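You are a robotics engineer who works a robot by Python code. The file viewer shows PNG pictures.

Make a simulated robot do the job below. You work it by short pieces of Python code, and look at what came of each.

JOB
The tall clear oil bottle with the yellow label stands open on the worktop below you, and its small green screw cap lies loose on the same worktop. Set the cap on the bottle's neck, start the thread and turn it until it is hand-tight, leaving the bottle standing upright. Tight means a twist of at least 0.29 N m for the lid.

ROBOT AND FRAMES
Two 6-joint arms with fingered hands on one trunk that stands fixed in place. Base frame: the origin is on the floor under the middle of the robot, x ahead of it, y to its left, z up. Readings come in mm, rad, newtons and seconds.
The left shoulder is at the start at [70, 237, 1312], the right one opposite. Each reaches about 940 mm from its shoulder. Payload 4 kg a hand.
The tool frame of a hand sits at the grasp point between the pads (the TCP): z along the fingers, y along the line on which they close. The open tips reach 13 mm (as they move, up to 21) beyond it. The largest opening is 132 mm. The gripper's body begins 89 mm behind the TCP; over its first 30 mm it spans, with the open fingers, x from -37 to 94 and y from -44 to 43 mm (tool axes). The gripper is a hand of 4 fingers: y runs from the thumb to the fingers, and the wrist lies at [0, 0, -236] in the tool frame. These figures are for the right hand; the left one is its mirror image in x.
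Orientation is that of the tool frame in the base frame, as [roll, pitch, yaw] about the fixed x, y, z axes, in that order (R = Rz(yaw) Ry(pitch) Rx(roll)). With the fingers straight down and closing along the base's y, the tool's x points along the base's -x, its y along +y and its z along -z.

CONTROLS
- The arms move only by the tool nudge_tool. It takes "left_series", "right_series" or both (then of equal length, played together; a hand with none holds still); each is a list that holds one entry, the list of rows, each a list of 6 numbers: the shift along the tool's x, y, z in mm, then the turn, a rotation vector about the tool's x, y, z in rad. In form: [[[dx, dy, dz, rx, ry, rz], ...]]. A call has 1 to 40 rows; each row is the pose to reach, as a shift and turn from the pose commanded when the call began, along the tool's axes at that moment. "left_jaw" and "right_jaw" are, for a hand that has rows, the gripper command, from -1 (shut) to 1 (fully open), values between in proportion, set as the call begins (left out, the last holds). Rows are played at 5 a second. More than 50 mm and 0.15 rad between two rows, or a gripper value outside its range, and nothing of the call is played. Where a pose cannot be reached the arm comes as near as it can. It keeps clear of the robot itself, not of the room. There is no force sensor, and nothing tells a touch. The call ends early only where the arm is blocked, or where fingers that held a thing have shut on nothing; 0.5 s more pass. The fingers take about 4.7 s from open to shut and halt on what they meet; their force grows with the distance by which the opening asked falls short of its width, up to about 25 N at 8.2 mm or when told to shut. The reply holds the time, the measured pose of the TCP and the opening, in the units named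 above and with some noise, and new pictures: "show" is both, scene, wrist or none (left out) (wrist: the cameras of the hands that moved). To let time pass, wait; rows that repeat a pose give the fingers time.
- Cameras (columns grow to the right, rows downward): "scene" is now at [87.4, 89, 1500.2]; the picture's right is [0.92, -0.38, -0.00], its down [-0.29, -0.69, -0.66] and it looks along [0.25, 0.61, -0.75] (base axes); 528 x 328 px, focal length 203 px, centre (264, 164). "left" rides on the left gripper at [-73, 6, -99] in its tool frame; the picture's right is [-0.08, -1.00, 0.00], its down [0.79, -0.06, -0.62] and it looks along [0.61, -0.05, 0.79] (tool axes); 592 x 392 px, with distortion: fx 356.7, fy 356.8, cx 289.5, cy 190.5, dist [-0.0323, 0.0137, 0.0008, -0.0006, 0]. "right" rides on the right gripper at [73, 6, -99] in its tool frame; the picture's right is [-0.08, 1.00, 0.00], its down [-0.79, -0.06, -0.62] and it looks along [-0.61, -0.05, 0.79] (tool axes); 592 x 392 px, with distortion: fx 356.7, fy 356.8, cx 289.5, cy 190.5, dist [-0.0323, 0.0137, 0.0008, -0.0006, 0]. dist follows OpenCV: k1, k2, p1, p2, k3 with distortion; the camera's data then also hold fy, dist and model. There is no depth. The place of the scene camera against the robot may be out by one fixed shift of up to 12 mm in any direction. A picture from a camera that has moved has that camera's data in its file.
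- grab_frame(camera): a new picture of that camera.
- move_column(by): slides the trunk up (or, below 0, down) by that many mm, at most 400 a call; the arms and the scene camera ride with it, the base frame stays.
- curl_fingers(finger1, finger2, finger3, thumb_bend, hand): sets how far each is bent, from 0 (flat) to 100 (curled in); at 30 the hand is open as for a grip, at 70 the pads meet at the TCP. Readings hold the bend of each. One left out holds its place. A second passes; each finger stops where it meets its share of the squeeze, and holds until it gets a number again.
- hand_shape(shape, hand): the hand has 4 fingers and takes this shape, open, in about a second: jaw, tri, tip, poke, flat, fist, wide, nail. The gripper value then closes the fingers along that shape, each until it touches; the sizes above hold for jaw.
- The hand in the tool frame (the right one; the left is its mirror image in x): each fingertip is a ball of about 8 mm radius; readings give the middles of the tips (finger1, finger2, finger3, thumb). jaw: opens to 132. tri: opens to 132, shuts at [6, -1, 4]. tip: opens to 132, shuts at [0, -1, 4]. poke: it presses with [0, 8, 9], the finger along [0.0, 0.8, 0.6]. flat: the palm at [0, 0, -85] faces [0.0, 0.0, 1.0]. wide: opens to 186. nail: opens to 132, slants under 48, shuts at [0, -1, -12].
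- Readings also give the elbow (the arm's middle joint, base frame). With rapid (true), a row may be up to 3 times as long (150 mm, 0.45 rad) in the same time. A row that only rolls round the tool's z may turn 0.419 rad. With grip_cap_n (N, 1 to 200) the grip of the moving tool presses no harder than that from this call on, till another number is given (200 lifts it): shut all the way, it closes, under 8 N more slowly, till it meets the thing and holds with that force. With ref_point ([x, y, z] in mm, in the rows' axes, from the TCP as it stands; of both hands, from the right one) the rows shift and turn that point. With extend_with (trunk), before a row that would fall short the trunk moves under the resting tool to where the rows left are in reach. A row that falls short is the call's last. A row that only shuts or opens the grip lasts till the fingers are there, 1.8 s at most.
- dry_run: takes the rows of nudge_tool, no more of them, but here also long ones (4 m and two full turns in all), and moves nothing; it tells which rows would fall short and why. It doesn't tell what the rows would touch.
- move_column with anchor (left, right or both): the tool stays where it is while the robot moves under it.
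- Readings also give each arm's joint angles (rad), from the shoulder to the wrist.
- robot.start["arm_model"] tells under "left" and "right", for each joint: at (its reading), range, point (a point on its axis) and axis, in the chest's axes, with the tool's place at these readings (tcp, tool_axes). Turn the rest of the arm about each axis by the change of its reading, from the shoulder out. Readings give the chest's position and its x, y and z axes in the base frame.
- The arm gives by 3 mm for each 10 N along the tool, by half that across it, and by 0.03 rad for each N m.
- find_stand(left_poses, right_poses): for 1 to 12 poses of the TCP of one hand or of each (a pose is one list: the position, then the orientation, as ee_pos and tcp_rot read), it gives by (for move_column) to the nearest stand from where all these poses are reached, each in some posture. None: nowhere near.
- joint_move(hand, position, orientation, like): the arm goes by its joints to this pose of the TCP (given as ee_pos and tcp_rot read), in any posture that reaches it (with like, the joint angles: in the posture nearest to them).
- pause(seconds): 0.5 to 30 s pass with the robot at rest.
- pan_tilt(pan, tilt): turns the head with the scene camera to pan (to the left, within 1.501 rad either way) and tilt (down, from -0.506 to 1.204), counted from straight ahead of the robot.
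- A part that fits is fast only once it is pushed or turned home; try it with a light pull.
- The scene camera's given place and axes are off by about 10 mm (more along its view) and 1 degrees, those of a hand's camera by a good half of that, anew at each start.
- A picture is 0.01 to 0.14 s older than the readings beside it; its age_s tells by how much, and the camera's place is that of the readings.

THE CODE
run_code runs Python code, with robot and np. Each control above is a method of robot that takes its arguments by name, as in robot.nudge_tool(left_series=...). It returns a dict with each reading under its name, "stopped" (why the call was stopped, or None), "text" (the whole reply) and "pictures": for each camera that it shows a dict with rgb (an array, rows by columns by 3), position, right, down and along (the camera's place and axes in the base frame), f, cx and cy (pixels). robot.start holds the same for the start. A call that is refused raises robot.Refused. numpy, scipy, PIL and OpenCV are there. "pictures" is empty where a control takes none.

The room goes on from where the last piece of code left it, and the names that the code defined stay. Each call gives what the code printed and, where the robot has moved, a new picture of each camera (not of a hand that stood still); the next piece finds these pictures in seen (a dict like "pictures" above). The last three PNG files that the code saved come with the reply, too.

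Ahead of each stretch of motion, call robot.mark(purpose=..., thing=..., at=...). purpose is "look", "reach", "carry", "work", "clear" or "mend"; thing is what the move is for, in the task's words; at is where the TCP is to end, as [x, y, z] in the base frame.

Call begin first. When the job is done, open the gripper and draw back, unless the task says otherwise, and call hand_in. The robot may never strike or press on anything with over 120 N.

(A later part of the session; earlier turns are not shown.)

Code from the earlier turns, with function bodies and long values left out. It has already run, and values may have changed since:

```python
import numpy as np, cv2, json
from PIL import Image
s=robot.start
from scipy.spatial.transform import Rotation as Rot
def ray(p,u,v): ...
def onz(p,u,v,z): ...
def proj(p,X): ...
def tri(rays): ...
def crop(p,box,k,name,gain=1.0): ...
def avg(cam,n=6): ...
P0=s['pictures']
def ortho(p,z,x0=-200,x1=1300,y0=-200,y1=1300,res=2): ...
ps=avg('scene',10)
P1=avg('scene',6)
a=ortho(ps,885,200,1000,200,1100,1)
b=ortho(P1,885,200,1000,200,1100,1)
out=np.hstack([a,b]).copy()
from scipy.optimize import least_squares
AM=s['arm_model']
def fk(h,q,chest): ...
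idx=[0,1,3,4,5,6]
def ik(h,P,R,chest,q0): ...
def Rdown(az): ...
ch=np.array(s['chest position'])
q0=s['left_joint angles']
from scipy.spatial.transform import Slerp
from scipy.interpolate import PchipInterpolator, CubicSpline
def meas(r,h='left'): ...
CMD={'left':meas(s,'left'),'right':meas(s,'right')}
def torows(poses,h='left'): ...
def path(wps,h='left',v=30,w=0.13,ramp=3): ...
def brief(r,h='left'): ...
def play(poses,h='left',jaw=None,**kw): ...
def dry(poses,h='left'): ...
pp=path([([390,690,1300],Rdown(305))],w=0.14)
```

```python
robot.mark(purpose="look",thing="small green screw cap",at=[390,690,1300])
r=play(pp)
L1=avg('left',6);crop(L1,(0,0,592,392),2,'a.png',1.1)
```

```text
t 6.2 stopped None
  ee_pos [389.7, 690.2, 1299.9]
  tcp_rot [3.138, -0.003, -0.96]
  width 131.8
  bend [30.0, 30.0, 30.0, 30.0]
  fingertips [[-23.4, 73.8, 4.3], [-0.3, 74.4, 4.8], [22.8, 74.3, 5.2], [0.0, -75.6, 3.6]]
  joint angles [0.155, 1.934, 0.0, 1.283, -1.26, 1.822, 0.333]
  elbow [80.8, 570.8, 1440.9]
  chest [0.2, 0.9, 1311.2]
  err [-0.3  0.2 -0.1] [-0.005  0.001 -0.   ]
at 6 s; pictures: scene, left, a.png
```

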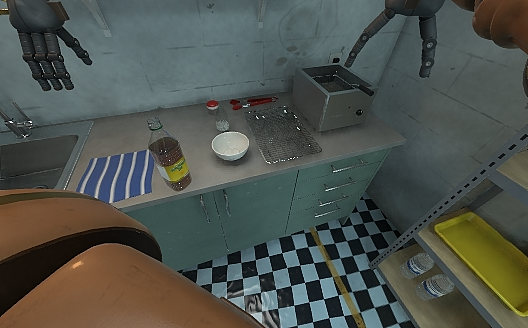

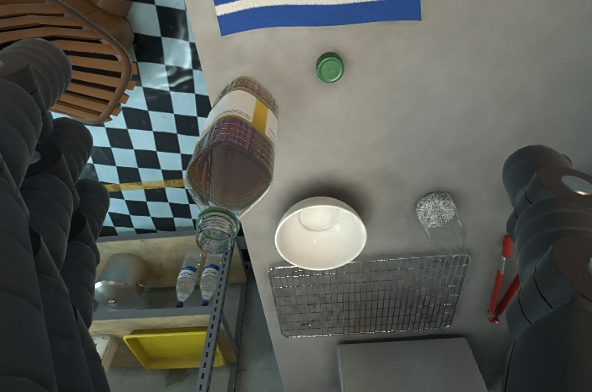

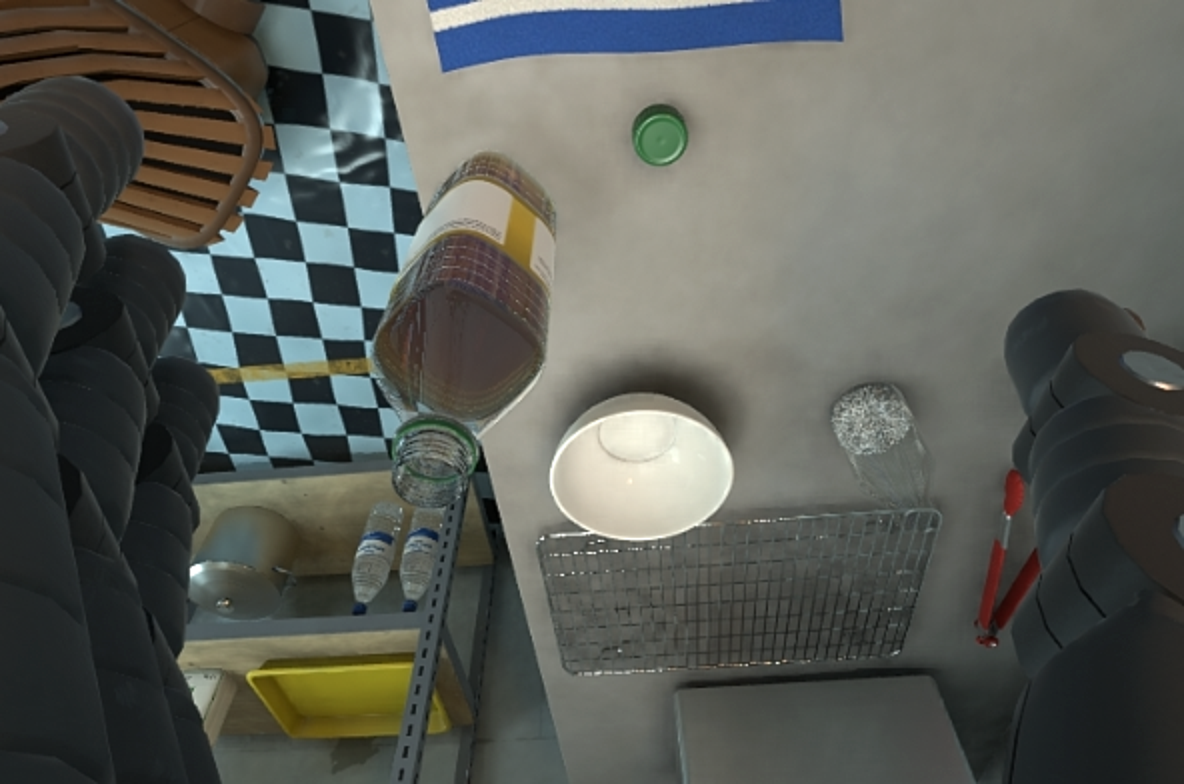

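```python
crop(L1,(305,42,355,92),16,'a.png',1.3)
crop(L1,(180,190,255,265),12,'b.png',1.5)
crop(L1,(170,60,300,260),6,'c.png',1.5)
print({k:v for k,v in L1.items() if k!='rgb'})
print('towel corner',tri([ray(L1,221.5,35.5),ray(P1,151.4,192)]))
print('rack corner',tri([ray(L1,283,336.5),ray(P1,321.5,150.5),ray(P0['right'],353,101)]))
print('fryer corner',tri([ray(L1,338,344),ray(P1,318.5,131),ray(P0['right'],379,171)]))
print('ring',tri([ray(L1,217,224),ray(P1,155,126.3)]),tri([ray(L1,217,224),ray(ps,312.2,105.5)]))
for z in(885,900,910):print(onz(L1,330,68.5,z))
```

```text
{'position': array([ 342.9,  746.1, 1396.9]), 'right': array([ 0.772,  0.635, -0.004]), 'down': array([ 0.501, -0.605,  0.619]), 'along': array([ 0.391, -0.481, -0.785]), 'f': 356.7, 'cx': 289.5, 'cy': 190.5, 'fy': 356.8, 'dist': array([-0.032,  0.014,  0.001, -0.001,  0.   ]), 'model': 'radial', 'age_s': 0.03}
towel corner (array([353.423, 592.663, 917.619]), [np.float64(0.05103047448906381), np.float64(0.05103047448916629)])
rack corner (array([836.592, 101.955, 927.375]), [np.float64(14.825480884068066), np.float64(8.846129534302069), np.float64(7.477268367982169)])
fryer corner (array([978.013, 153.146, 919.516]), [np.float64(13.084517670342168), np.float64(8.56794181577971), np.float64(5.2208400919585545)])
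ring (array([ 434.284,  532.028, 1165.002]), [np.float64(1.7058906823800417), np.float64(1.705890682380141)]) (array([ 431.687,  529.256, 1158.232]), [np.float64(3.355514518326439), np.float64(3.3555145183262414)])
[500.18  643.348 885.   ]
[495.571 646.359 900.   ]
[492.498 648.366 910.   ]
at 6 s; pictures: a.png, b.png, c.png
```

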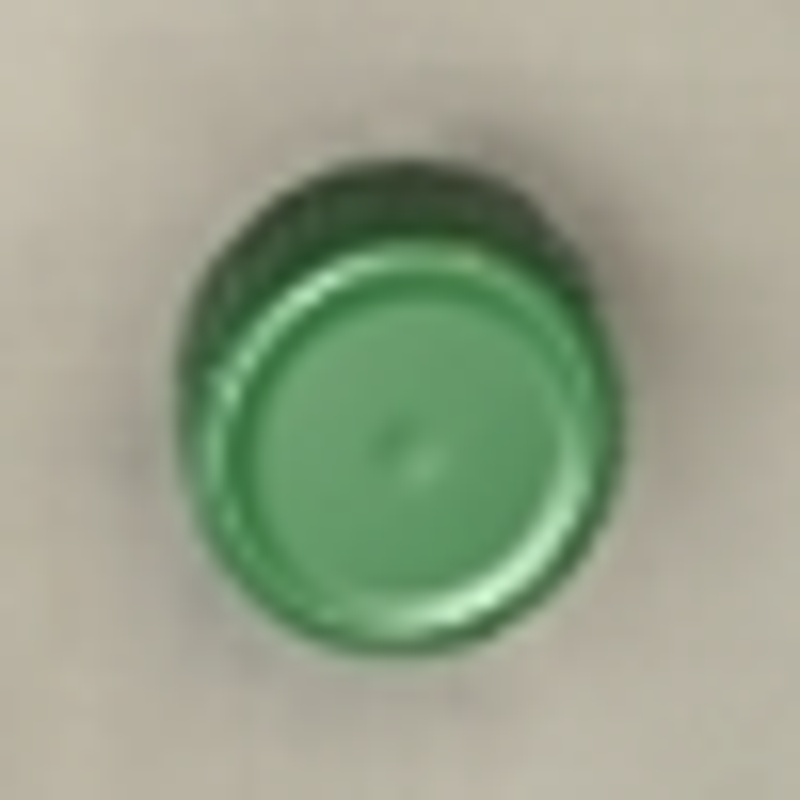

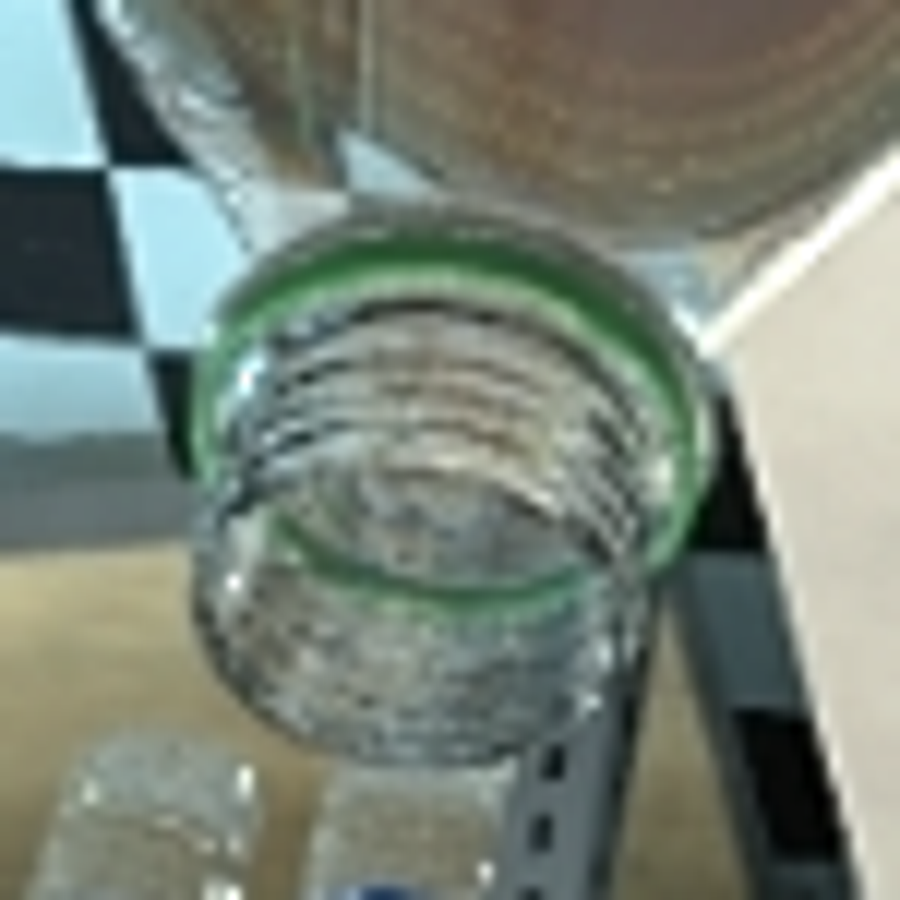

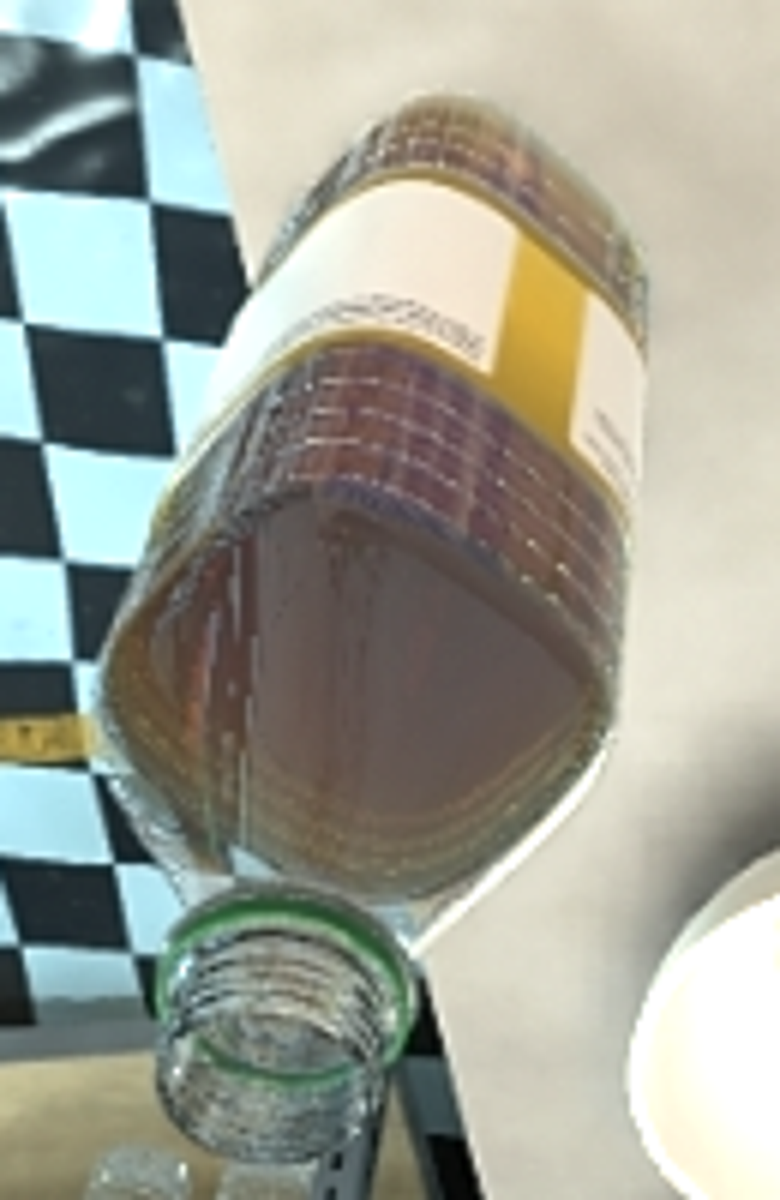

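```python
B=np.array([433,531.]);
def segdist(a,b,z0=1100,z1=1185):
    A=a+np.linspace(0,1,60)[:,None]*(b-a);Z=np.clip(A[:,2],z0,z1)
    d=np.sqrt(((A[:,:2]-B)**2).sum(1)+(A[:,2]-Z)**2);i=d.argmin();return round(d[i]),A[i].round()
for cz in(1457,1400,1350,1311,1280,1250,1200):
  for P in([485,653,937],[485,653,1050],[485,653,1230],[433,531,1230],[433,531,1185]):
    c=np.array([0,1,cz]);sol=[]
    for g in([1,2.2,0,1,-.7,1.6,1],[.5,.9,0,1.2,-2.4,1.6,1]):
        q,e=ik('left',np.array(P),Rdown(337),c,g)
        if not any(np.allclose(q,x,atol=.02) for x in sol):
            sol.append(q);pt=fk('left',q,c)[2];print(cz,P,q,round(e,1),pt[3].round(),segdist(pt[4],pt[5]))
```

```text
1457 [485, 653, 937] [ 0.359  0.789  0.     0.94  -2.41   1.466  0.735] 0.0 [ 188.  492. 1232.] (89, array([ 396.,  612., 1184.]))
1457 [485, 653, 1050] [ 0.323  0.955  0.     1.208 -2.25   1.673  0.874] 0.0 [ 165.  530. 1271.] (137, array([ 395.,  626., 1277.]))
1457 [485, 653, 1230] [ 0.552  1.103  0.     1.345 -2.145  2.007  0.947] 1.0 [ 181.  557. 1336.] (247, array([ 317.,  615., 1386.]))
1457 [433, 531, 1230] [ 0.024  1.571  0.     1.855 -1.563  1.602  1.454] 3.6 [ 101.  596. 1458.] (281, array([ 426.,  533., 1466.]))
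1457 [433, 531, 1185] [-0.099  1.571  0.     1.854 -1.598  1.481  1.454] 2.3 [ 101.  596. 1454.] (236, array([ 436.,  530., 1421.]))
1400 [485, 653, 937] [ 0.324  0.874  0.     1.099 -2.328  1.578  0.813] 0.0 [ 173.  512. 1192.] (96, array([ 400.,  621., 1173.]))
1400 [485, 653, 1050] [ 0.354  1.027  0.     1.283 -2.183  1.767  0.919] 0.0 [ 163.  544. 1237.] (134, array([ 391.,  629., 1267.]))
1400 [485, 653, 1230] [ 0.551  1.211  0.     1.417 -2.008  2.007  1.007] 21.1 [ 162.  573. 1309.] (247, array([ 314.,  627., 1379.]))
1400 [433, 531, 1230] [ 0.25   1.482  0.     1.849 -1.586  1.836  1.457] 0.0 [ 108.  595. 1377.] (272, array([ 364.,  551., 1447.]))
1400 [433, 531, 1185] [ 0.057  1.571  0.     1.855 -1.554  1.633  1.454] 3.2 [ 101.  596. 1402.] (236, array([ 422.,  535., 1421.]))
1350 [485, 653, 937] [ 0.321  0.946  0.     1.198 -2.258  1.663  0.868] 0.0 [ 166.  528. 1161.] (101, array([ 403.,  627., 1165.]))
1350 [485, 653, 1050] [ 0.412  1.074  0.     1.323 -2.146  1.856  0.943] 0.0 [ 167.  553. 1206.] (131, array([ 389.,  631., 1257.]))
1350 [485, 653, 1230] [ 0.562  1.303  0.     1.465 -1.899  2.007  1.051] 38.7 [ 147.  583. 1287.] (247, array([ 309.,  632., 1373.]))
1350 [433, 531, 1230] [ 0.069  1.87   0.     1.812 -1.264  1.568  1.4  ] 0.0 [  93.  580. 1458.] (281, array([ 433.,  531., 1466.]))
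1350 [433, 531, 1230] [ 0.43   1.421  0.     1.837 -1.595  2.007  1.462] 7.9 [ 120.  592. 1315.] (255, array([ 325.,  563., 1414.]))
1350 [433, 531, 1185] [ 0.288  1.451  0.     1.846 -1.605  1.88   1.457] 0.0 [ 112.  593. 1318.] (225, array([ 368.,  550., 1400.]))
1311 [485, 653, 937] [ 0.337  0.998  0.     1.255 -2.209  1.727  0.902] 0.0 [ 163.  539. 1138.] (104, array([ 406.,  631., 1160.]))
1311 [485, 653, 1050] [ 0.481  1.094  0.     1.338 -2.139  1.936  0.948] 0.0 [ 174.  556. 1180.] (127, array([ 384.,  630., 1247.]))
1311 [485, 653, 1230] [-0.329  2.165  0.     1.232 -0.912  1.442  0.888] 0.0 [ 164.  535. 1491.] (307, array([ 440.,  640., 1472.]))
1311 [485, 653, 1230] [ 0.577  1.372  0.     1.494 -1.822  2.007  1.078] 53.2 [ 134.  589. 1269.] (247, array([ 308.,  635., 1371.]))
1311 [433, 531, 1230] [ 0.063  1.993  0.     1.769 -1.145  1.552  1.35 ] 0.0 [  92.  565. 1460.] (281, array([ 433.,  531., 1466.]))
1311 [433, 531, 1230] [ 0.475  1.49   0.     1.835 -1.518  2.007  1.466] 20.6 [ 111.  595. 1300.] (254, array([ 319.,  563., 1410.]))
1311 [433, 531, 1185] [ 0.423  1.41   0.     1.837 -1.608  2.007  1.461] 6.1 [ 122.  591. 1272.] (214, array([ 344.,  557., 1378.]))
1280 [485, 653, 937] [ 0.36   1.035  0.     1.29  -2.176  1.779  0.923] 0.0 [ 163.  546. 1120.] (106, array([ 406.,  633., 1156.]))
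1280 [485, 653, 1050] [ 0.552  1.097  0.     1.341 -2.152  2.007  0.944] 0.0 [ 182.  557. 1158.] (122, array([ 384.,  630., 1238.]))
1280 [485, 653, 1230] [-0.321  2.208  0.     1.182 -0.871  1.493  0.859] 0.0 [ 166.  526. 1473.] (304, array([ 425.,  634., 1471.]))
1280 [485, 653, 1230] [ 0.592  1.424  0.     1.512 -1.766  2.007  1.095] 65.4 [ 125.  592. 1254.] (246, array([ 306.,  636., 1368.]))
1280 [433, 531, 1230] [ 0.058  2.081  0.     1.726 -1.058  1.553  1.305] 0.0 [  91.  550. 1457.] (281, array([ 433.,  531., 1466.]))
1280 [433, 531, 1230] [ 0.511  1.542  0.     1.831 -1.462  2.007  1.463] 32.0 [ 102.  596. 1287.] (254, array([ 317.,  562., 1408.]))
1280 [433, 531, 1185] [ 0.064  1.95   0.     1.786 -1.186  1.555  1.369] 0.0 [  92.  570. 1415.] (236, array([ 433.,  531., 1421.]))
1280 [433, 531, 1185] [ 0.459  1.466  0.     1.837 -1.545  2.007  1.465] 15.8 [ 114.  594. 1260.] (214, array([ 340.,  557., 1377.]))
1250 [485, 653, 937] [ 0.394  1.064  0.     1.315 -2.153  1.832  0.938] 0.0 [ 165.  551. 1102.] (107, array([ 407.,  635., 1152.]))
1250 [485, 653, 1050] [ 0.55   1.154  0.     1.381 -2.079  2.007  0.977] 10.6 [ 172.  565. 1143.] (126, array([ 387.,  635., 1238.]))
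1250 [485, 653, 1230] [-0.322  2.251  0.     1.123 -0.83   1.544  0.826] 0.0 [ 171.  516. 1454.] (300, array([ 407.,  625., 1469.]))
1250 [485, 653, 1230] [ 0.608  1.472  0.     1.526 -1.715  2.007  1.108] 77.9 [ 115.  594. 1239.] (245, array([ 303.,  635., 1365.]))
1250 [433, 531, 1230] [ 0.053  2.16   0.     1.677 -0.979  1.564  1.258] 0.0 [  90.  535. 1451.] (281, array([ 433.,  531., 1466.]))
1250 [433, 531, 1185] [ 0.061  2.039  0.     1.748 -1.099  1.551  1.327] 0.0 [  91.  557. 1414.] (236, array([ 433.,  531., 1421.]))
1250 [433, 531, 1185] [ 0.494  1.517  0.     1.833 -1.489  2.007  1.465] 26.3 [ 106.  595. 1248.] (214, array([ 336.,  557., 1374.]))
1200 [485, 653, 937] [ 0.477  1.093  0.     1.338 -2.139  1.932  0.948] 0.0 [ 173.  556. 1068.] (108, array([ 409.,  636., 1144.]))
1200 [485, 653, 1050] [ 0.554  1.249  0.     1.438 -1.963  2.007  1.026] 28.1 [ 156.  578. 1120.] (130, array([ 388.,  640., 1239.]))
1200 [485, 653, 1230] [-0.345  2.325  0.     0.997 -0.758  1.638  0.762] 0.0 [ 182.  499. 1421.] (289, array([ 380.,  608., 1459.]))
1200 [485, 653, 1230] [ 0.636  1.549  0.     1.542 -1.637  2.007  1.122] 100.5 [  99.  596. 1213.] (243, array([ 301.,  634., 1360.]))
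1200 [433, 531, 1230] [ 0.038  2.28   0.     1.579 -0.861  1.603  1.176] 0.0 [  92.  509. 1435.] (281, array([ 425.,  531., 1466.]))
1200 [433, 531, 1185] [ 0.052  2.173  0.     1.669 -0.966  1.567  1.25 ] 0.0 [  90.  533. 1405.] (236, array([ 433.,  531., 1421.]))
at 6 s; pictures: none, as the robot has not moved
```

```python
import copy
AM=copy.deepcopy(s['arm_model']);AM['left']['range'][1][0]=1.58
for cz in(1311,1250,1200,1170,1150,1120,1100):
  for P in([485,653,932],[485,653,1050],[485,653,1230],[433,531,1240],[433,531,1185],[390,690,1300]):
    c=np.array([0,1,cz])
    q,e=ik('left',np.array(P),Rdown(337),c,[-.5,2.2,0,1.3,-.9,1.3,1])
    pt=fk('left',q,c)[2];print(cz,P,q,round(e,1),pt[3].round(),segdist(pt[4],pt[5]))
print(robot.find_stand(left_poses=[[485,653,932,np.pi,0,-.4],[433,531,1240,np.pi,0,0]])['text'])
# room under the right hand
print(onz(P1,330,94,1100),onz(P1,372,92,1100),tri([ray(P1,329.5,94),ray(P0['right'],404.5,245.5)]))
print('shelf post',tri([ray(P1,371,267),ray(P0['right'],133,109)]))
```

```text
1311 [485, 653, 932] [-0.998  2.149  0.     1.249 -0.693  0.791  0.787] 0.0 [ 251.  538. 1391.] (108, array([ 433.,  632., 1224.]))
1311 [485, 653, 1050] [-0.602  2.047  0.     1.338 -0.973  1.088  0.936] 0.0 [ 188.  556. 1429.] (165, array([ 465.,  648., 1297.]))
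1311 [485, 653, 1230] [-0.329  2.165  0.     1.232 -0.912  1.442  0.888] 0.0 [ 164.  535. 1491.] (307, array([ 440.,  640., 1472.]))
1311 [433, 531, 1240] [ 0.061  2.022  0.     1.756 -1.116  1.551  1.336] 0.0 [  91.  560. 1469.] (291, array([ 433.,  531., 1476.]))
1311 [433, 531, 1185] [ 0.07   1.85   0.     1.818 -1.283  1.572  1.406] 0.0 [  94.  582. 1412.] (236, array([ 433.,  531., 1421.]))
1311 [390, 690, 1300] [ 0.148  1.94   0.     1.284 -1.256  1.816  0.894] 0.0 [  81.  572. 1444.] (378, array([ 309.,  667., 1515.]))
1250 [485, 653, 932] [-0.778  2.082  0.     1.311 -0.877  0.941  0.889] 0.0 [ 215.  550. 1353.] (109, array([ 424.,  635., 1215.]))
1250 [485, 653, 1050] [-0.46   2.051  0.     1.335 -1.003  1.229  0.948] 0.0 [ 171.  555. 1385.] (162, array([ 449.,  645., 1299.]))
1250 [485, 653, 1230] [-0.322  2.251  0.     1.123 -0.83   1.544  0.826] 0.0 [ 171.  516. 1454.] (300, array([ 407.,  625., 1469.]))
1250 [433, 531, 1240] [ 0.05   2.185  0.     1.66  -0.954  1.57   1.242] 0.0 [  90.  530. 1458.] (291, array([ 433.,  531., 1476.]))
1250 [433, 531, 1185] [ 0.061  2.039  0.     1.748 -1.099  1.551  1.327] 0.0 [  91.  557. 1414.] (236, array([ 433.,  531., 1421.]))
1250 [390, 690, 1300] [ 0.027  2.12   0.     1.136 -1.074  1.818  0.79 ] 0.0 [  96.  543. 1438.] (374, array([ 298.,  653., 1511.]))
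1200 [485, 653, 932] [-0.622  2.05   0.     1.336 -0.965  1.071  0.932] 0.0 [ 191.  556. 1316.] (109, array([ 418.,  637., 1206.]))
1200 [485, 653, 1050] [-0.384  2.085  0.     1.308 -0.983  1.326  0.934] 0.0 [ 165.  550. 1352.] (159, array([ 437.,  641., 1299.]))
1200 [485, 653, 1230] [-0.345  2.325  0.     0.997 -0.758  1.638  0.762] 0.0 [ 182.  499. 1421.] (289, array([ 380.,  608., 1459.]))
1200 [433, 531, 1240] [ 0.033  2.302  0.     1.557 -0.839  1.614  1.159] 0.0 [  93.  504. 1441.] (291, array([ 421.,  531., 1476.]))
1200 [433, 531, 1185] [ 0.052  2.173  0.     1.669 -0.966  1.567  1.25 ] 0.0 [  90.  533. 1405.] (236, array([ 433.,  531., 1421.]))
1200 [390, 690, 1300] [-0.071  2.24   0.     0.972 -0.958  1.866  0.689] 0.0 [ 116.  519. 1420.] (363, array([ 276.,  631., 1497.]))
1170 [485, 653, 932] [-0.543  2.044  0.     1.341 -0.993  1.144  0.945] 0.0 [ 181.  557. 1294.] (109, array([ 415.,  637., 1201.]))
1170 [485, 653, 1050] [-0.353  2.116  0.     1.281 -0.957  1.378  0.918] 0.0 [ 163.  544. 1334.] (156, array([ 429.,  639., 1298.]))
1170 [485, 653, 1230] [-0.373  2.37   0.     0.898 -0.714  1.702  0.716] 0.0 [ 192.  488. 1398.] (280, array([ 362.,  593., 1448.]))
1170 [433, 531, 1240] [ 0.018  2.366  0.     1.484 -0.779  1.651  1.109] 0.0 [  96.  489. 1427.] (290, array([ 409.,  530., 1474.]))
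1170 [433, 531, 1185] [ 0.043  2.246  0.     1.611 -0.895  1.589  1.201] 0.0 [  91.  517. 1395.] (236, array([ 429.,  531., 1421.]))
1170 [390, 690, 1300] [-0.141  2.304  0.     0.844 -0.896  1.913  0.618] 0.0 [ 134.  504. 1403.] (353, array([ 260.,  610., 1482.]))
1150 [485, 653, 932] [-0.497  2.046  0.     1.34  -1.001  1.19   0.948] 0.0 [ 175.  556. 1280.] (108, array([ 414.,  637., 1198.]))
1150 [485, 653, 1050] [-0.339  2.14   0.     1.258 -0.935  1.411  0.904] 0.0 [ 163.  539. 1322.] (154, array([ 421.,  636., 1297.]))
1150 [485, 653, 1230] [-0.4    2.399  0.     0.82  -0.686  1.751  0.681] 0.0 [ 201.  480. 1381.] (271, array([ 351.,  582., 1439.]))
1150 [433, 531, 1240] [ 0.005  2.405  0.     1.431 -0.742  1.68   1.075] 0.0 [  99.  478. 1416.] (290, array([ 402.,  528., 1473.]))
1150 [433, 531, 1185] [ 0.036  2.291  0.     1.568 -0.85   1.608  1.167] 0.0 [  92.  507. 1388.] (236, array([ 425.,  531., 1421.]))
1150 [390, 690, 1300] [-0.199  2.344  0.     0.738 -0.858  1.954  0.562] 0.0 [ 150.  494. 1390.] (342, array([ 252.,  594., 1469.]))
1120 [485, 653, 932] [-0.439  2.057  0.     1.331 -1.002  1.254  0.946] 0.0 [ 169.  554. 1259.] (108, array([ 412.,  636., 1193.]))
1120 [485, 653, 1050] [-0.325  2.18   0.     1.216 -0.898  1.46   0.878] 0.0 [ 165.  532. 1305.] (150, array([ 414.,  632., 1295.]))
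1120 [485, 653, 1230] [-0.46   2.442  0.     0.669 -0.641  1.837  0.619] 0.0 [ 219.  468. 1352.] (255, array([ 339.,  564., 1420.]))
1120 [433, 531, 1240] [-0.018  2.461  0.     1.342 -0.691  1.73   1.024] 0.0 [ 106.  463. 1398.] (288, array([ 387.,  524., 1469.]))
1120 [433, 531, 1185] [ 0.021  2.355  0.     1.497 -0.788  1.644  1.117] 0.0 [  95.  491. 1374.] (236, array([ 417.,  530., 1420.]))
1120 [390, 690, 1300] [-0.265  2.392  0.     0.6   -0.822  2.007  0.494] 5.5 [ 168.  482. 1365.] (324, array([ 243.,  571., 1444.]))
1100 [485, 653, 932] [-0.407  2.07   0.     1.32  -0.994  1.293  0.941] 0.0 [ 166.  552. 1246.] (107, array([ 411.,  636., 1190.]))
1100 [485, 653, 1050] [-0.321  2.208  0.     1.182 -0.871  1.493  0.859] 0.0 [ 166.  526. 1293.] (147, array([ 410.,  629., 1292.]))
1100 [485, 653, 1230] [-0.524  2.472  0.     0.528 -0.607  1.911  0.564] 0.0 [ 237.  460. 1328.] (238, array([ 329.,  545., 1399.]))
1100 [433, 531, 1240] [-0.037  2.495  0.     1.276 -0.661  1.768  0.99 ] 0.0 [ 111.  453. 1385.] (286, array([ 380.,  521., 1465.]))
1100 [433, 531, 1185] [ 0.009  2.396  0.     1.444 -0.751  1.673  1.083] 0.0 [  98.  481. 1364.] (235, array([ 409.,  529., 1419.]))
1100 [390, 690, 1300] [-0.253  2.411  0.     0.59  -0.823  2.007  0.491] 16.3 [ 167.  477. 1351.] (316, array([ 240.,  564., 1433.]))
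by: -100.0
[ 982.58   144.633 1100.   ] [1078.287  -11.927 1100.   ] (array([ 963.885,  145.632, 1109.334]), [np.float64(1.4917015198485692), np.float64(1.4917015198484225)])
shelf post (array([ 734.515, -281.546,  686.701]), [np.float64(177.2077957791839), np.float64(177.2077957791839)])
at 6 s; pictures: scene
```

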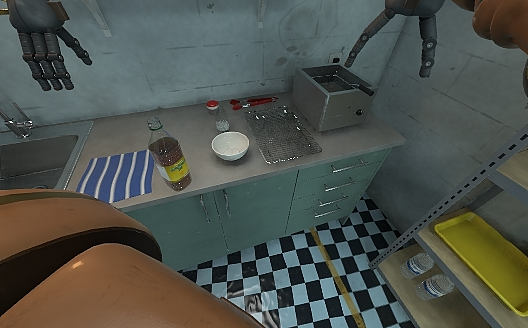

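```python
robot.mark(purpose="reach",thing="small green screw cap",at=[486,653,938])
pp=path([([487,655,1195],Rdown(337))],v=18,w=0.1);print(len(pp))
r=play(pp,jaw=-0.03)
L2=avg('left',6);R2=r;crop(L2,(0,0,592,392),2,'a.png',1.1)
S2=avg('scene',4);crop(S2,(0,0,264,220),5,'b.png',1.3)
```

```text
11
t 8.9 stopped None
  ee_pos [485.4, 653.6, 1195.2]
  tcp_rot [-3.141, 0.007, -0.399]
  width 63.7
  bend [51.0, 51.0, 51.0, 51.0]
  fingertips [[-23.5, 40.0, 5.3], [0.5, 40.2, 5.4], [22.6, 39.5, 4.9], [-0.4, -40.7, 3.8]]
  joint angles [-0.358, 2.126, 0.0, 1.269, -0.948, 1.386, 0.911]
  elbow [164.9, 540.3, 1476.5]
  chest [0.3, 1.0, 1311.2]
  err [-1.6 -1.4  0.2] [0.003 0.006 0.002]
at 9 s; pictures: scene, left, a.png, b.png
```

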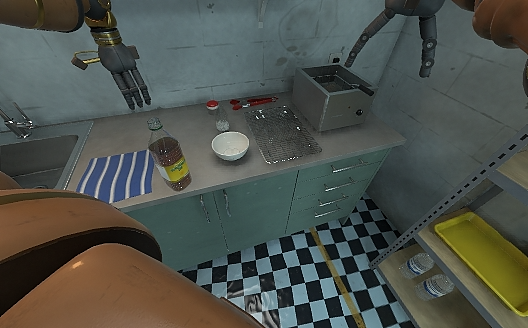

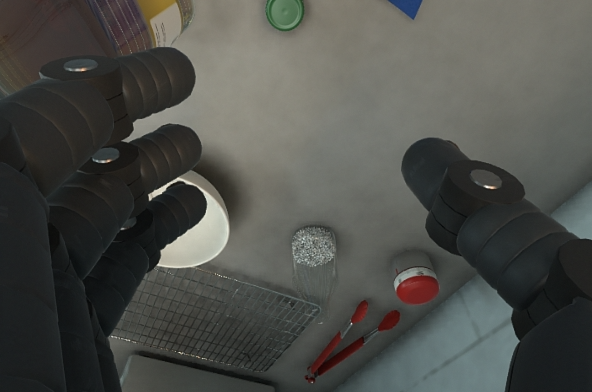

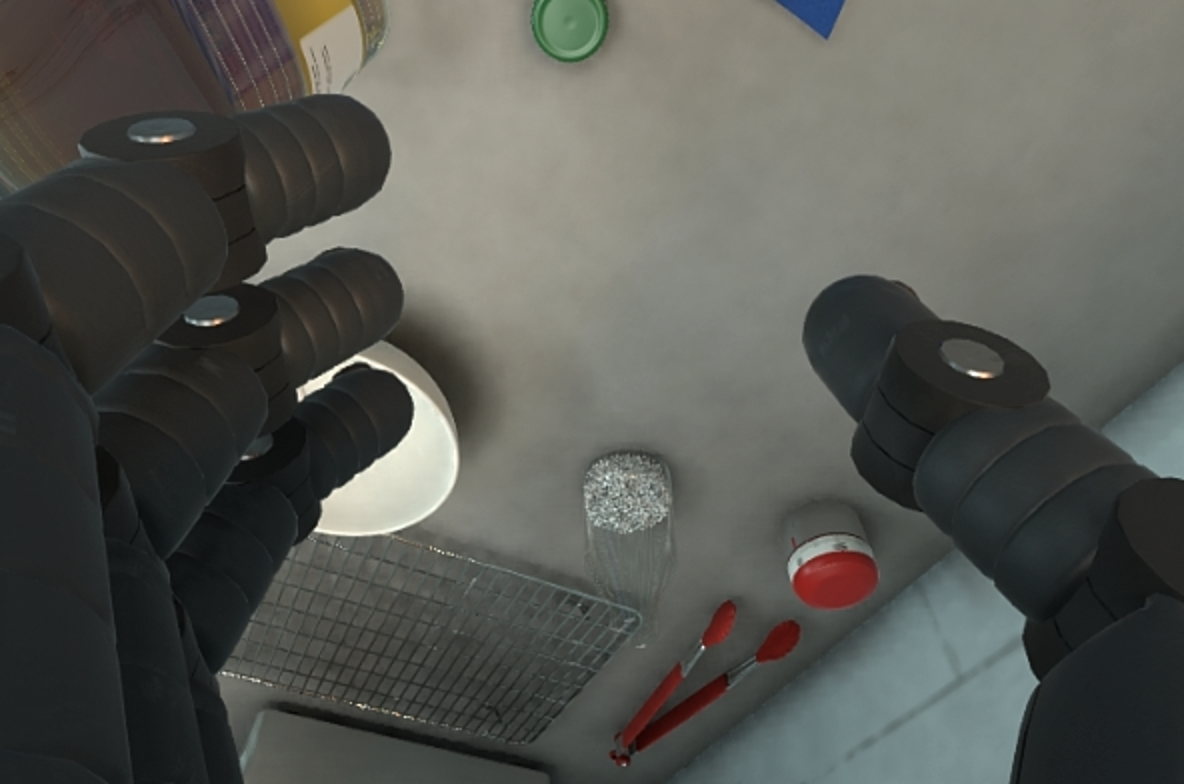

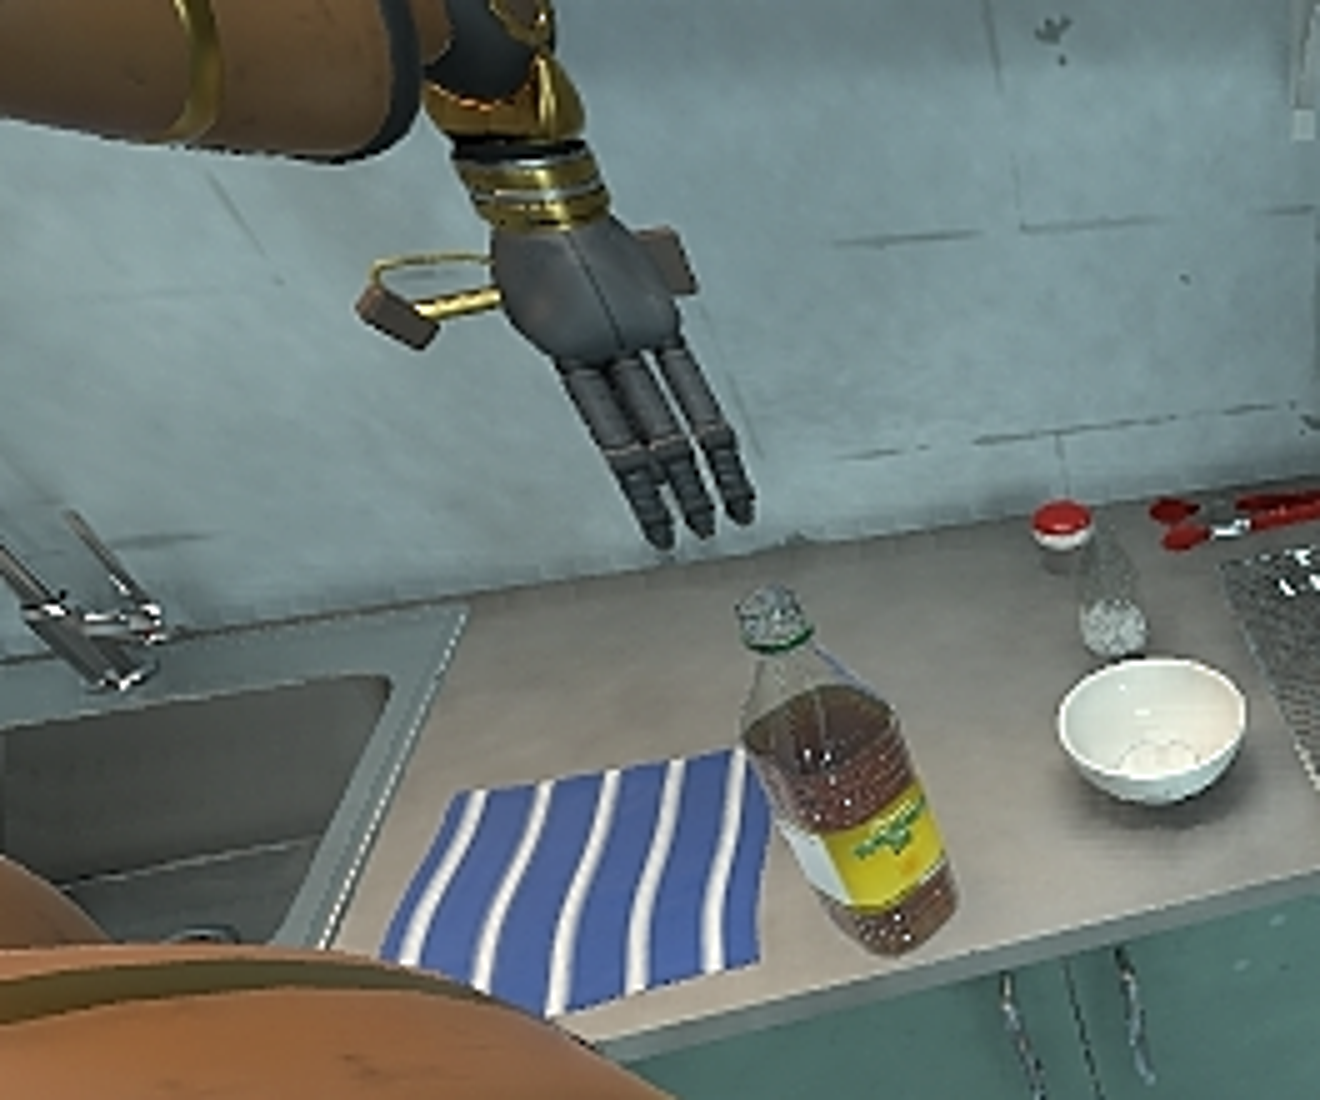

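```python
crop(L2,(260,0,310,40),16,'a.png',1.3)
print('cap top',tri([ray(L1,305+408/16-.5,42+448/16-.5),ray(L2,284.5,11.5)]))
print('towel',tri([ray(L1,421.3,20),ray(L2,413.5,19.3)]))
print('tongs',tri([ray(L1,493.5,321),ray(L2,310,380.5)]))
print('fryer',tri([ray(L1,338,344.5),ray(L2,130,355)]))
def overlay_tips(p,r,name,k=2,extra=[]):
    im=cv2.resize(np.clip(p['rgb']*1.6,0,255).astype(np.uint8),None,fx=k,fy=k,interpolation=cv2.INTER_CUBIC)
    P,R=meas(r)
    for t in r['left_fingertips']:
        c=P+R@np.array(t);d=c-p['position'];d/=np.linalg.norm(d);a=np.cross(d,[0,0,1.]);a/=np.linalg.norm(a);b=np.cross(d,a)
        th=np.linspace(0,2*np.pi,40);uv=proj(p,c+8.5*(np.outer(np.cos(th),a)+np.outer(np.sin(th),b)))
        cv2.polylines(im,[((uv+.5)*k).astype(np.int32)],True,(255,0,0),1)
    for X in extra: cv2.polylines(im,[((proj(p,X)+.5)*k).astype(np.int32)],True,(255,0,255),1)
    Image.fromarray(im).save(name)
def circ(c,rad,n=60):
    th=np.linspace(0,2*np.pi,n);return np.array(c)+rad*np.stack([np.cos(th),np.sin(th),0*th],1)
overlay_tips(L2,R2,'b.png')
P,R=meas(R2);print(R.T@(L2['position']-P),R.T@L2['right'],R.T@L2['down'],R.T@L2['along'])
```

```text
cap top (array([483.022, 651.114, 937.528]), [np.float64(2.637365041664023), np.float64(2.6373650416640384)])
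towel (array([532.934, 766.646, 918.605]), [np.float64(2.59933222793605), np.float64(2.5993322279359776)])
tongs (array([1180.806,  468.905,  940.721]), [np.float64(2.0231229182934185), np.float64(2.023122918293369)])
fryer (array([942.324, 188.844, 959.628]), [np.float64(4.495645762159187), np.float64(4.495645762158983)])
[-72.129   6.297 -97.701] [-0.077 -0.997  0.001] [ 0.783 -0.061 -0.619] [ 0.617 -0.046  0.786]
at 9 s; pictures: a.png, b.png
```

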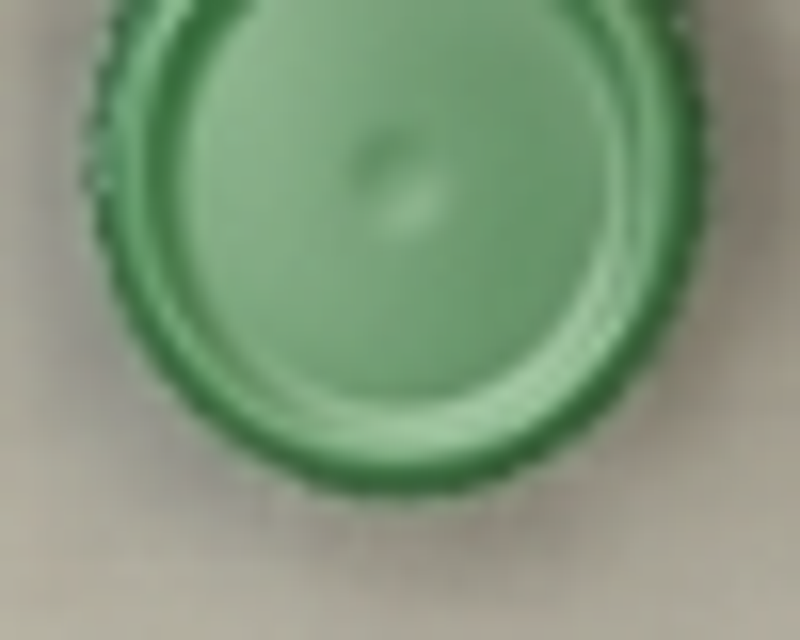

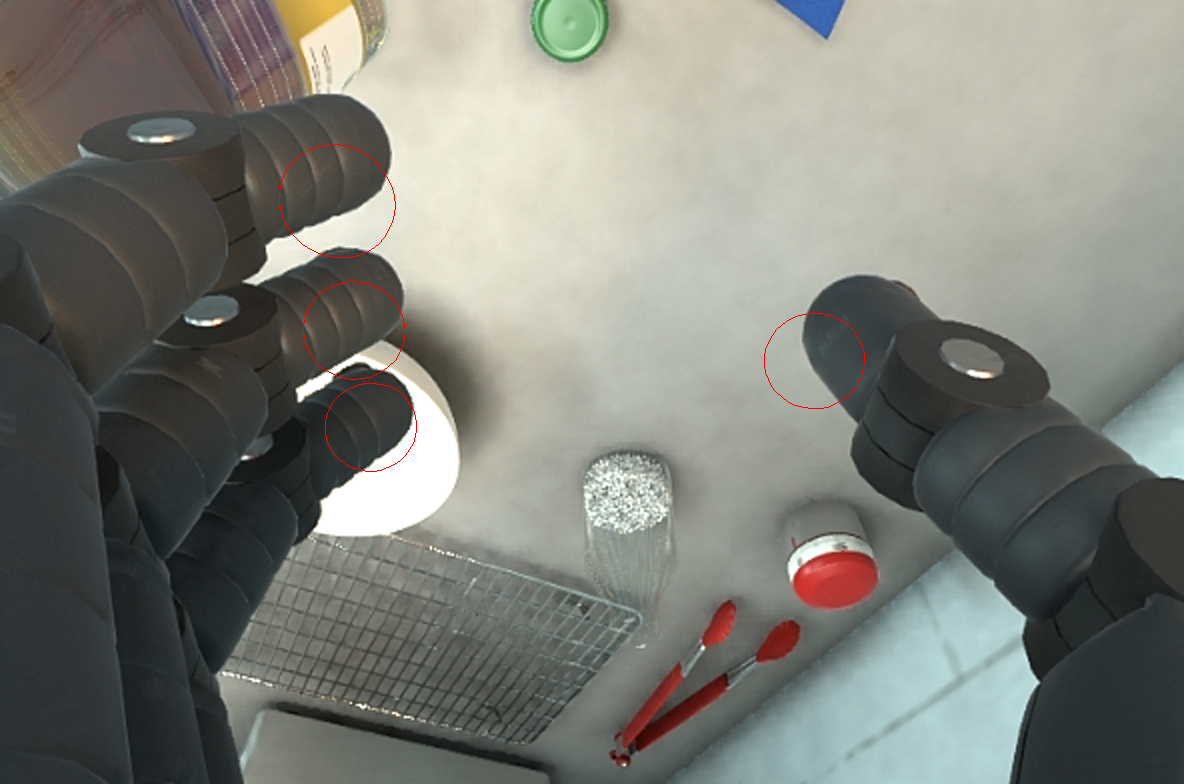

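```python
from scipy.ndimage import map_coordinates, gaussian_filter
P,R=meas(R2)
C0=R.T@(L2['position']-P);A0=R.T@np.stack([L2['right'],L2['down'],L2['along']],1);A0=Rot.from_matrix(A0).as_matrix()
def toolpose(p):
    A=Rot.from_matrix(np.stack([p['right'],p['down'],p['along']],1)).as_matrix();R=A@A0.T
    return p['position']-R@C0,R
def cal(p,x,tool=False):
    P,R=(np.zeros(3),np.eye(3)) if tool else toolpose(p)
    q=dict(p);A=R@Rot.from_rotvec(x[3:6]).as_matrix()@A0
    q['position']=P+R@(C0+x[:3]);q['right'],q['down'],q['along']=A.T;return q
def edgepts(p,c,r0,angs,w=7,chan=None):
    g=p['rgb'].astype(float).mean(2) if chan is None else chan;o=[]
    for a in np.radians(angs):
        rr=np.arange(r0-w,r0+w,.1);u=c[0]+rr*np.cos(a);v=c[1]+rr*np.sin(a)
        pr=map_coordinates(g,[v,u],order=3,mode='nearest');i=np.abs(np.gradient(pr)).argmax();o.append((u[i],v[i]))
    return np.array(o)
TIP=[(L2,[-23,40,5],edgepts(L2,(166,76),29,range(-95,70,15)),0),
(L2,[0,40,5],edgepts(L2,(176,148),25,range(-95,50,15)),0),
(L2,[23,40,5],edgepts(L2,(184,205),22,range(-60,60,15)),0),
(L2,[0,-40.9,3.7],edgepts(L2,(429,164),27,range(150,290,15)),1),
(L1,[0,-75.4,3.6],edgepts(L1,(533,173),30,range(170,290,15)),1),
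(P0['left'],[-23,74.2,4.8],edgepts(P0['left'],(40,70),32,range(-100,40,15),chan=P0['left']['rgb'][...,2].astype(float)),0),
(P0['left'],[0,74.2,4.8],edgepts(P0['left'],(66,143),26,[-100,-85,-70,-55,0,15],w=4),0)]
MP=[[(L1,330,69.5),(L2,284.5,11.1)],[(L1,421.3,20),(L2,413.5,19.3)],[(L1,493.5,321),(L2,310,380.5)]]
def res(x):
    o=list(x[:3]/4)+list(x[3:6]/.01)
    for p,c,E,k in TIP:
        q=cal(p,x,True)
        for u,v in E:
            O,d=ray(q,u,v);o.append((np.linalg.norm(np.cross(np.array(c)-O,d))-x[6+k])/0.6)
    for m in MP:
        X,_=tri([ray(cal(p,x),u,v) for p,u,v in m])
        for p,u,v in m:o+=list((proj(cal(p,x),X)[0]-[u,v])/0.7)
    return np.array(o)
o=least_squares(res,np.r_[np.zeros(6),8.5,9],x_scale=[1,1,1,.003,.003,.003,1,1],loss='soft_l1');XC=o.x;print(XC,o.cost,np.sqrt(np.diag(np.linalg.inv(o.jac.T@o.jac))));print(o.fun.round(1))
for m in MP: print(tri([ray(cal(p,XC),u,v) for p,u,v in m]))
overlay_tips(cal(L2,XC),R2,'b.png')
```

```text
[12.045  2.959  7.166  0.001 -0.006  0.002  7.592  9.413] 10.79749848032251 [0.607 0.72  0.634 0.004 0.006 0.004 0.273 0.406]
[ 3.   0.7  1.8  0.1 -0.6  0.2 -0.2 -0.1 -0.  -0.  -0.1 -0.1 -0.2 -0.3 -0.4 -0.  -0.1 -0.  -0.3 -0.2 -0.  -0.1 -0.2  0.  -0.1  0.   0.2 -0.1 -0.3 -0.2 -0.1
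  0.   0.1  0.2  0.3 -0.1  0.1 -0.1  0.1  0.2  0.3  0.3  0.2 -0.  -0.1 -0.3 -0.2 -0.1 -0.1 -0.1 -0.1  0.   0.1 -0.1 -0.1  2.9  2.6  3.  -0.1 -0.  -0.1 -0.1
  0.4  0.  -0.1 -0.  -0.3 -0.1  0.3  0.1 -0.  -0.1 -0.   0.   0.  -0.  -0.  -0.2  0.3  0.3 -0.3]
(array([489.828, 642.67 , 924.393]), [np.float64(0.06723860369939981), np.float64(0.06723860369923819)])
(array([537.938, 758.409, 913.572]), [np.float64(0.03986747502823078), np.float64(0.03986747502807879)])
(array([1149.637,  470.912,  948.103]), [np.float64(0.5164768046598991), np.float64(0.5164768046600122)])
at 9 s; pictures: b.png
```

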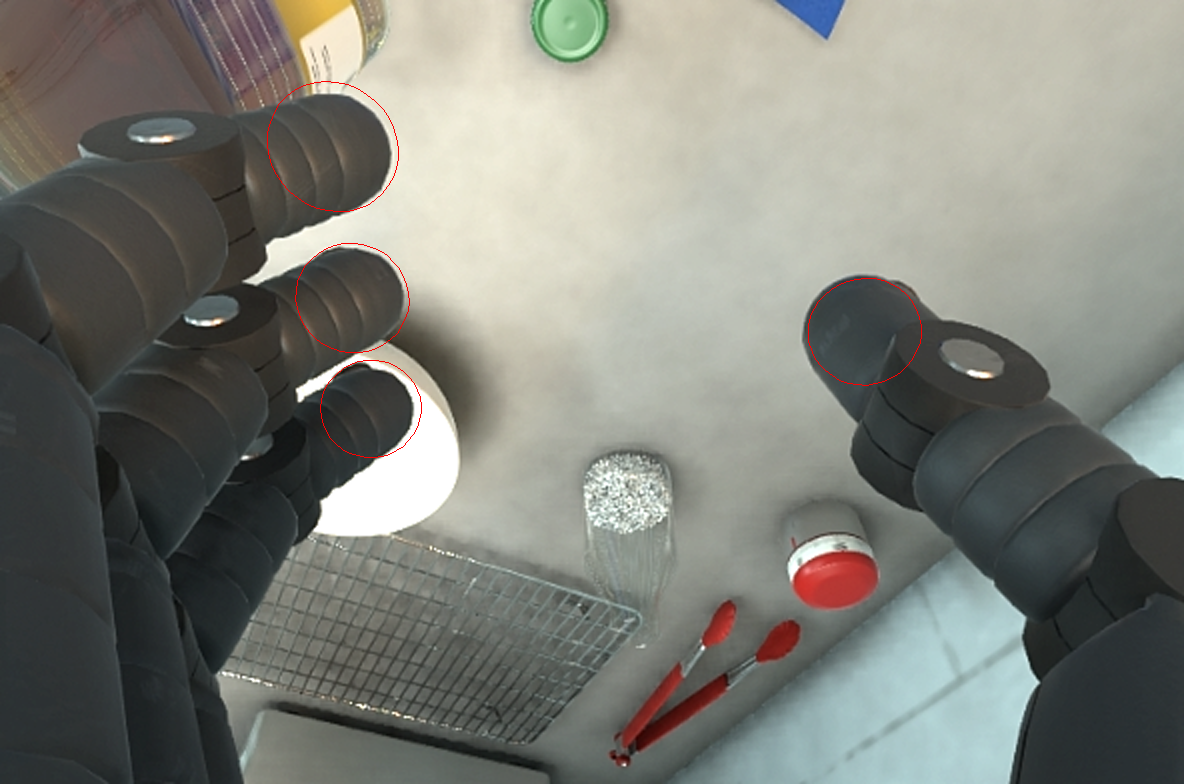

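```python
robot.mark(purpose="reach",thing="small green screw cap",at=[490,643,925])
pp=path([([491,648,975],Rdown(337))],v=26);print(len(pp));dry(pp+[(np.array([490,643,922.]),Rdown(337))])
r=play(pp)
L3=avg('left',6);R3=r;crop(L3,(0,0,592,392),2,'a.png',1.1)
S3=avg('scene',4);crop(S3,(0,0,264,220),5,'b.png',1.3)
```

```text
11
every row is in reach
left fingertips at the last pose, as now bent (base frame): [[453.0, 614.0, 917.0], [474.0, 605.0, 917.0], [495.0, 596.0, 917.0], [505.0, 680.0, 918.0]]
t 11.5 stopped None
  ee_pos [490.7, 646.4, 976.1]
  tcp_rot [3.14, 0.007, -0.4]
  width 63.7
  bend [51.0, 51.0, 51.0, 51.0]
  fingertips [[-23.5, 40.0, 5.3], [0.5, 40.2, 5.4], [22.6, 39.5, 4.9], [-0.4, -40.7, 3.8]]
  joint angles [-0.852, 2.121, 0.0, 1.297, -0.813, 0.892, 0.871]
  elbow [232.1, 545.3, 1409.5]
  chest [0.2, 1.0, 1311.2]
  err [-0.3 -1.6  1.1] [0.001 0.007 0.001]
at 11 s; pictures: scene, left, a.png, b.png
```

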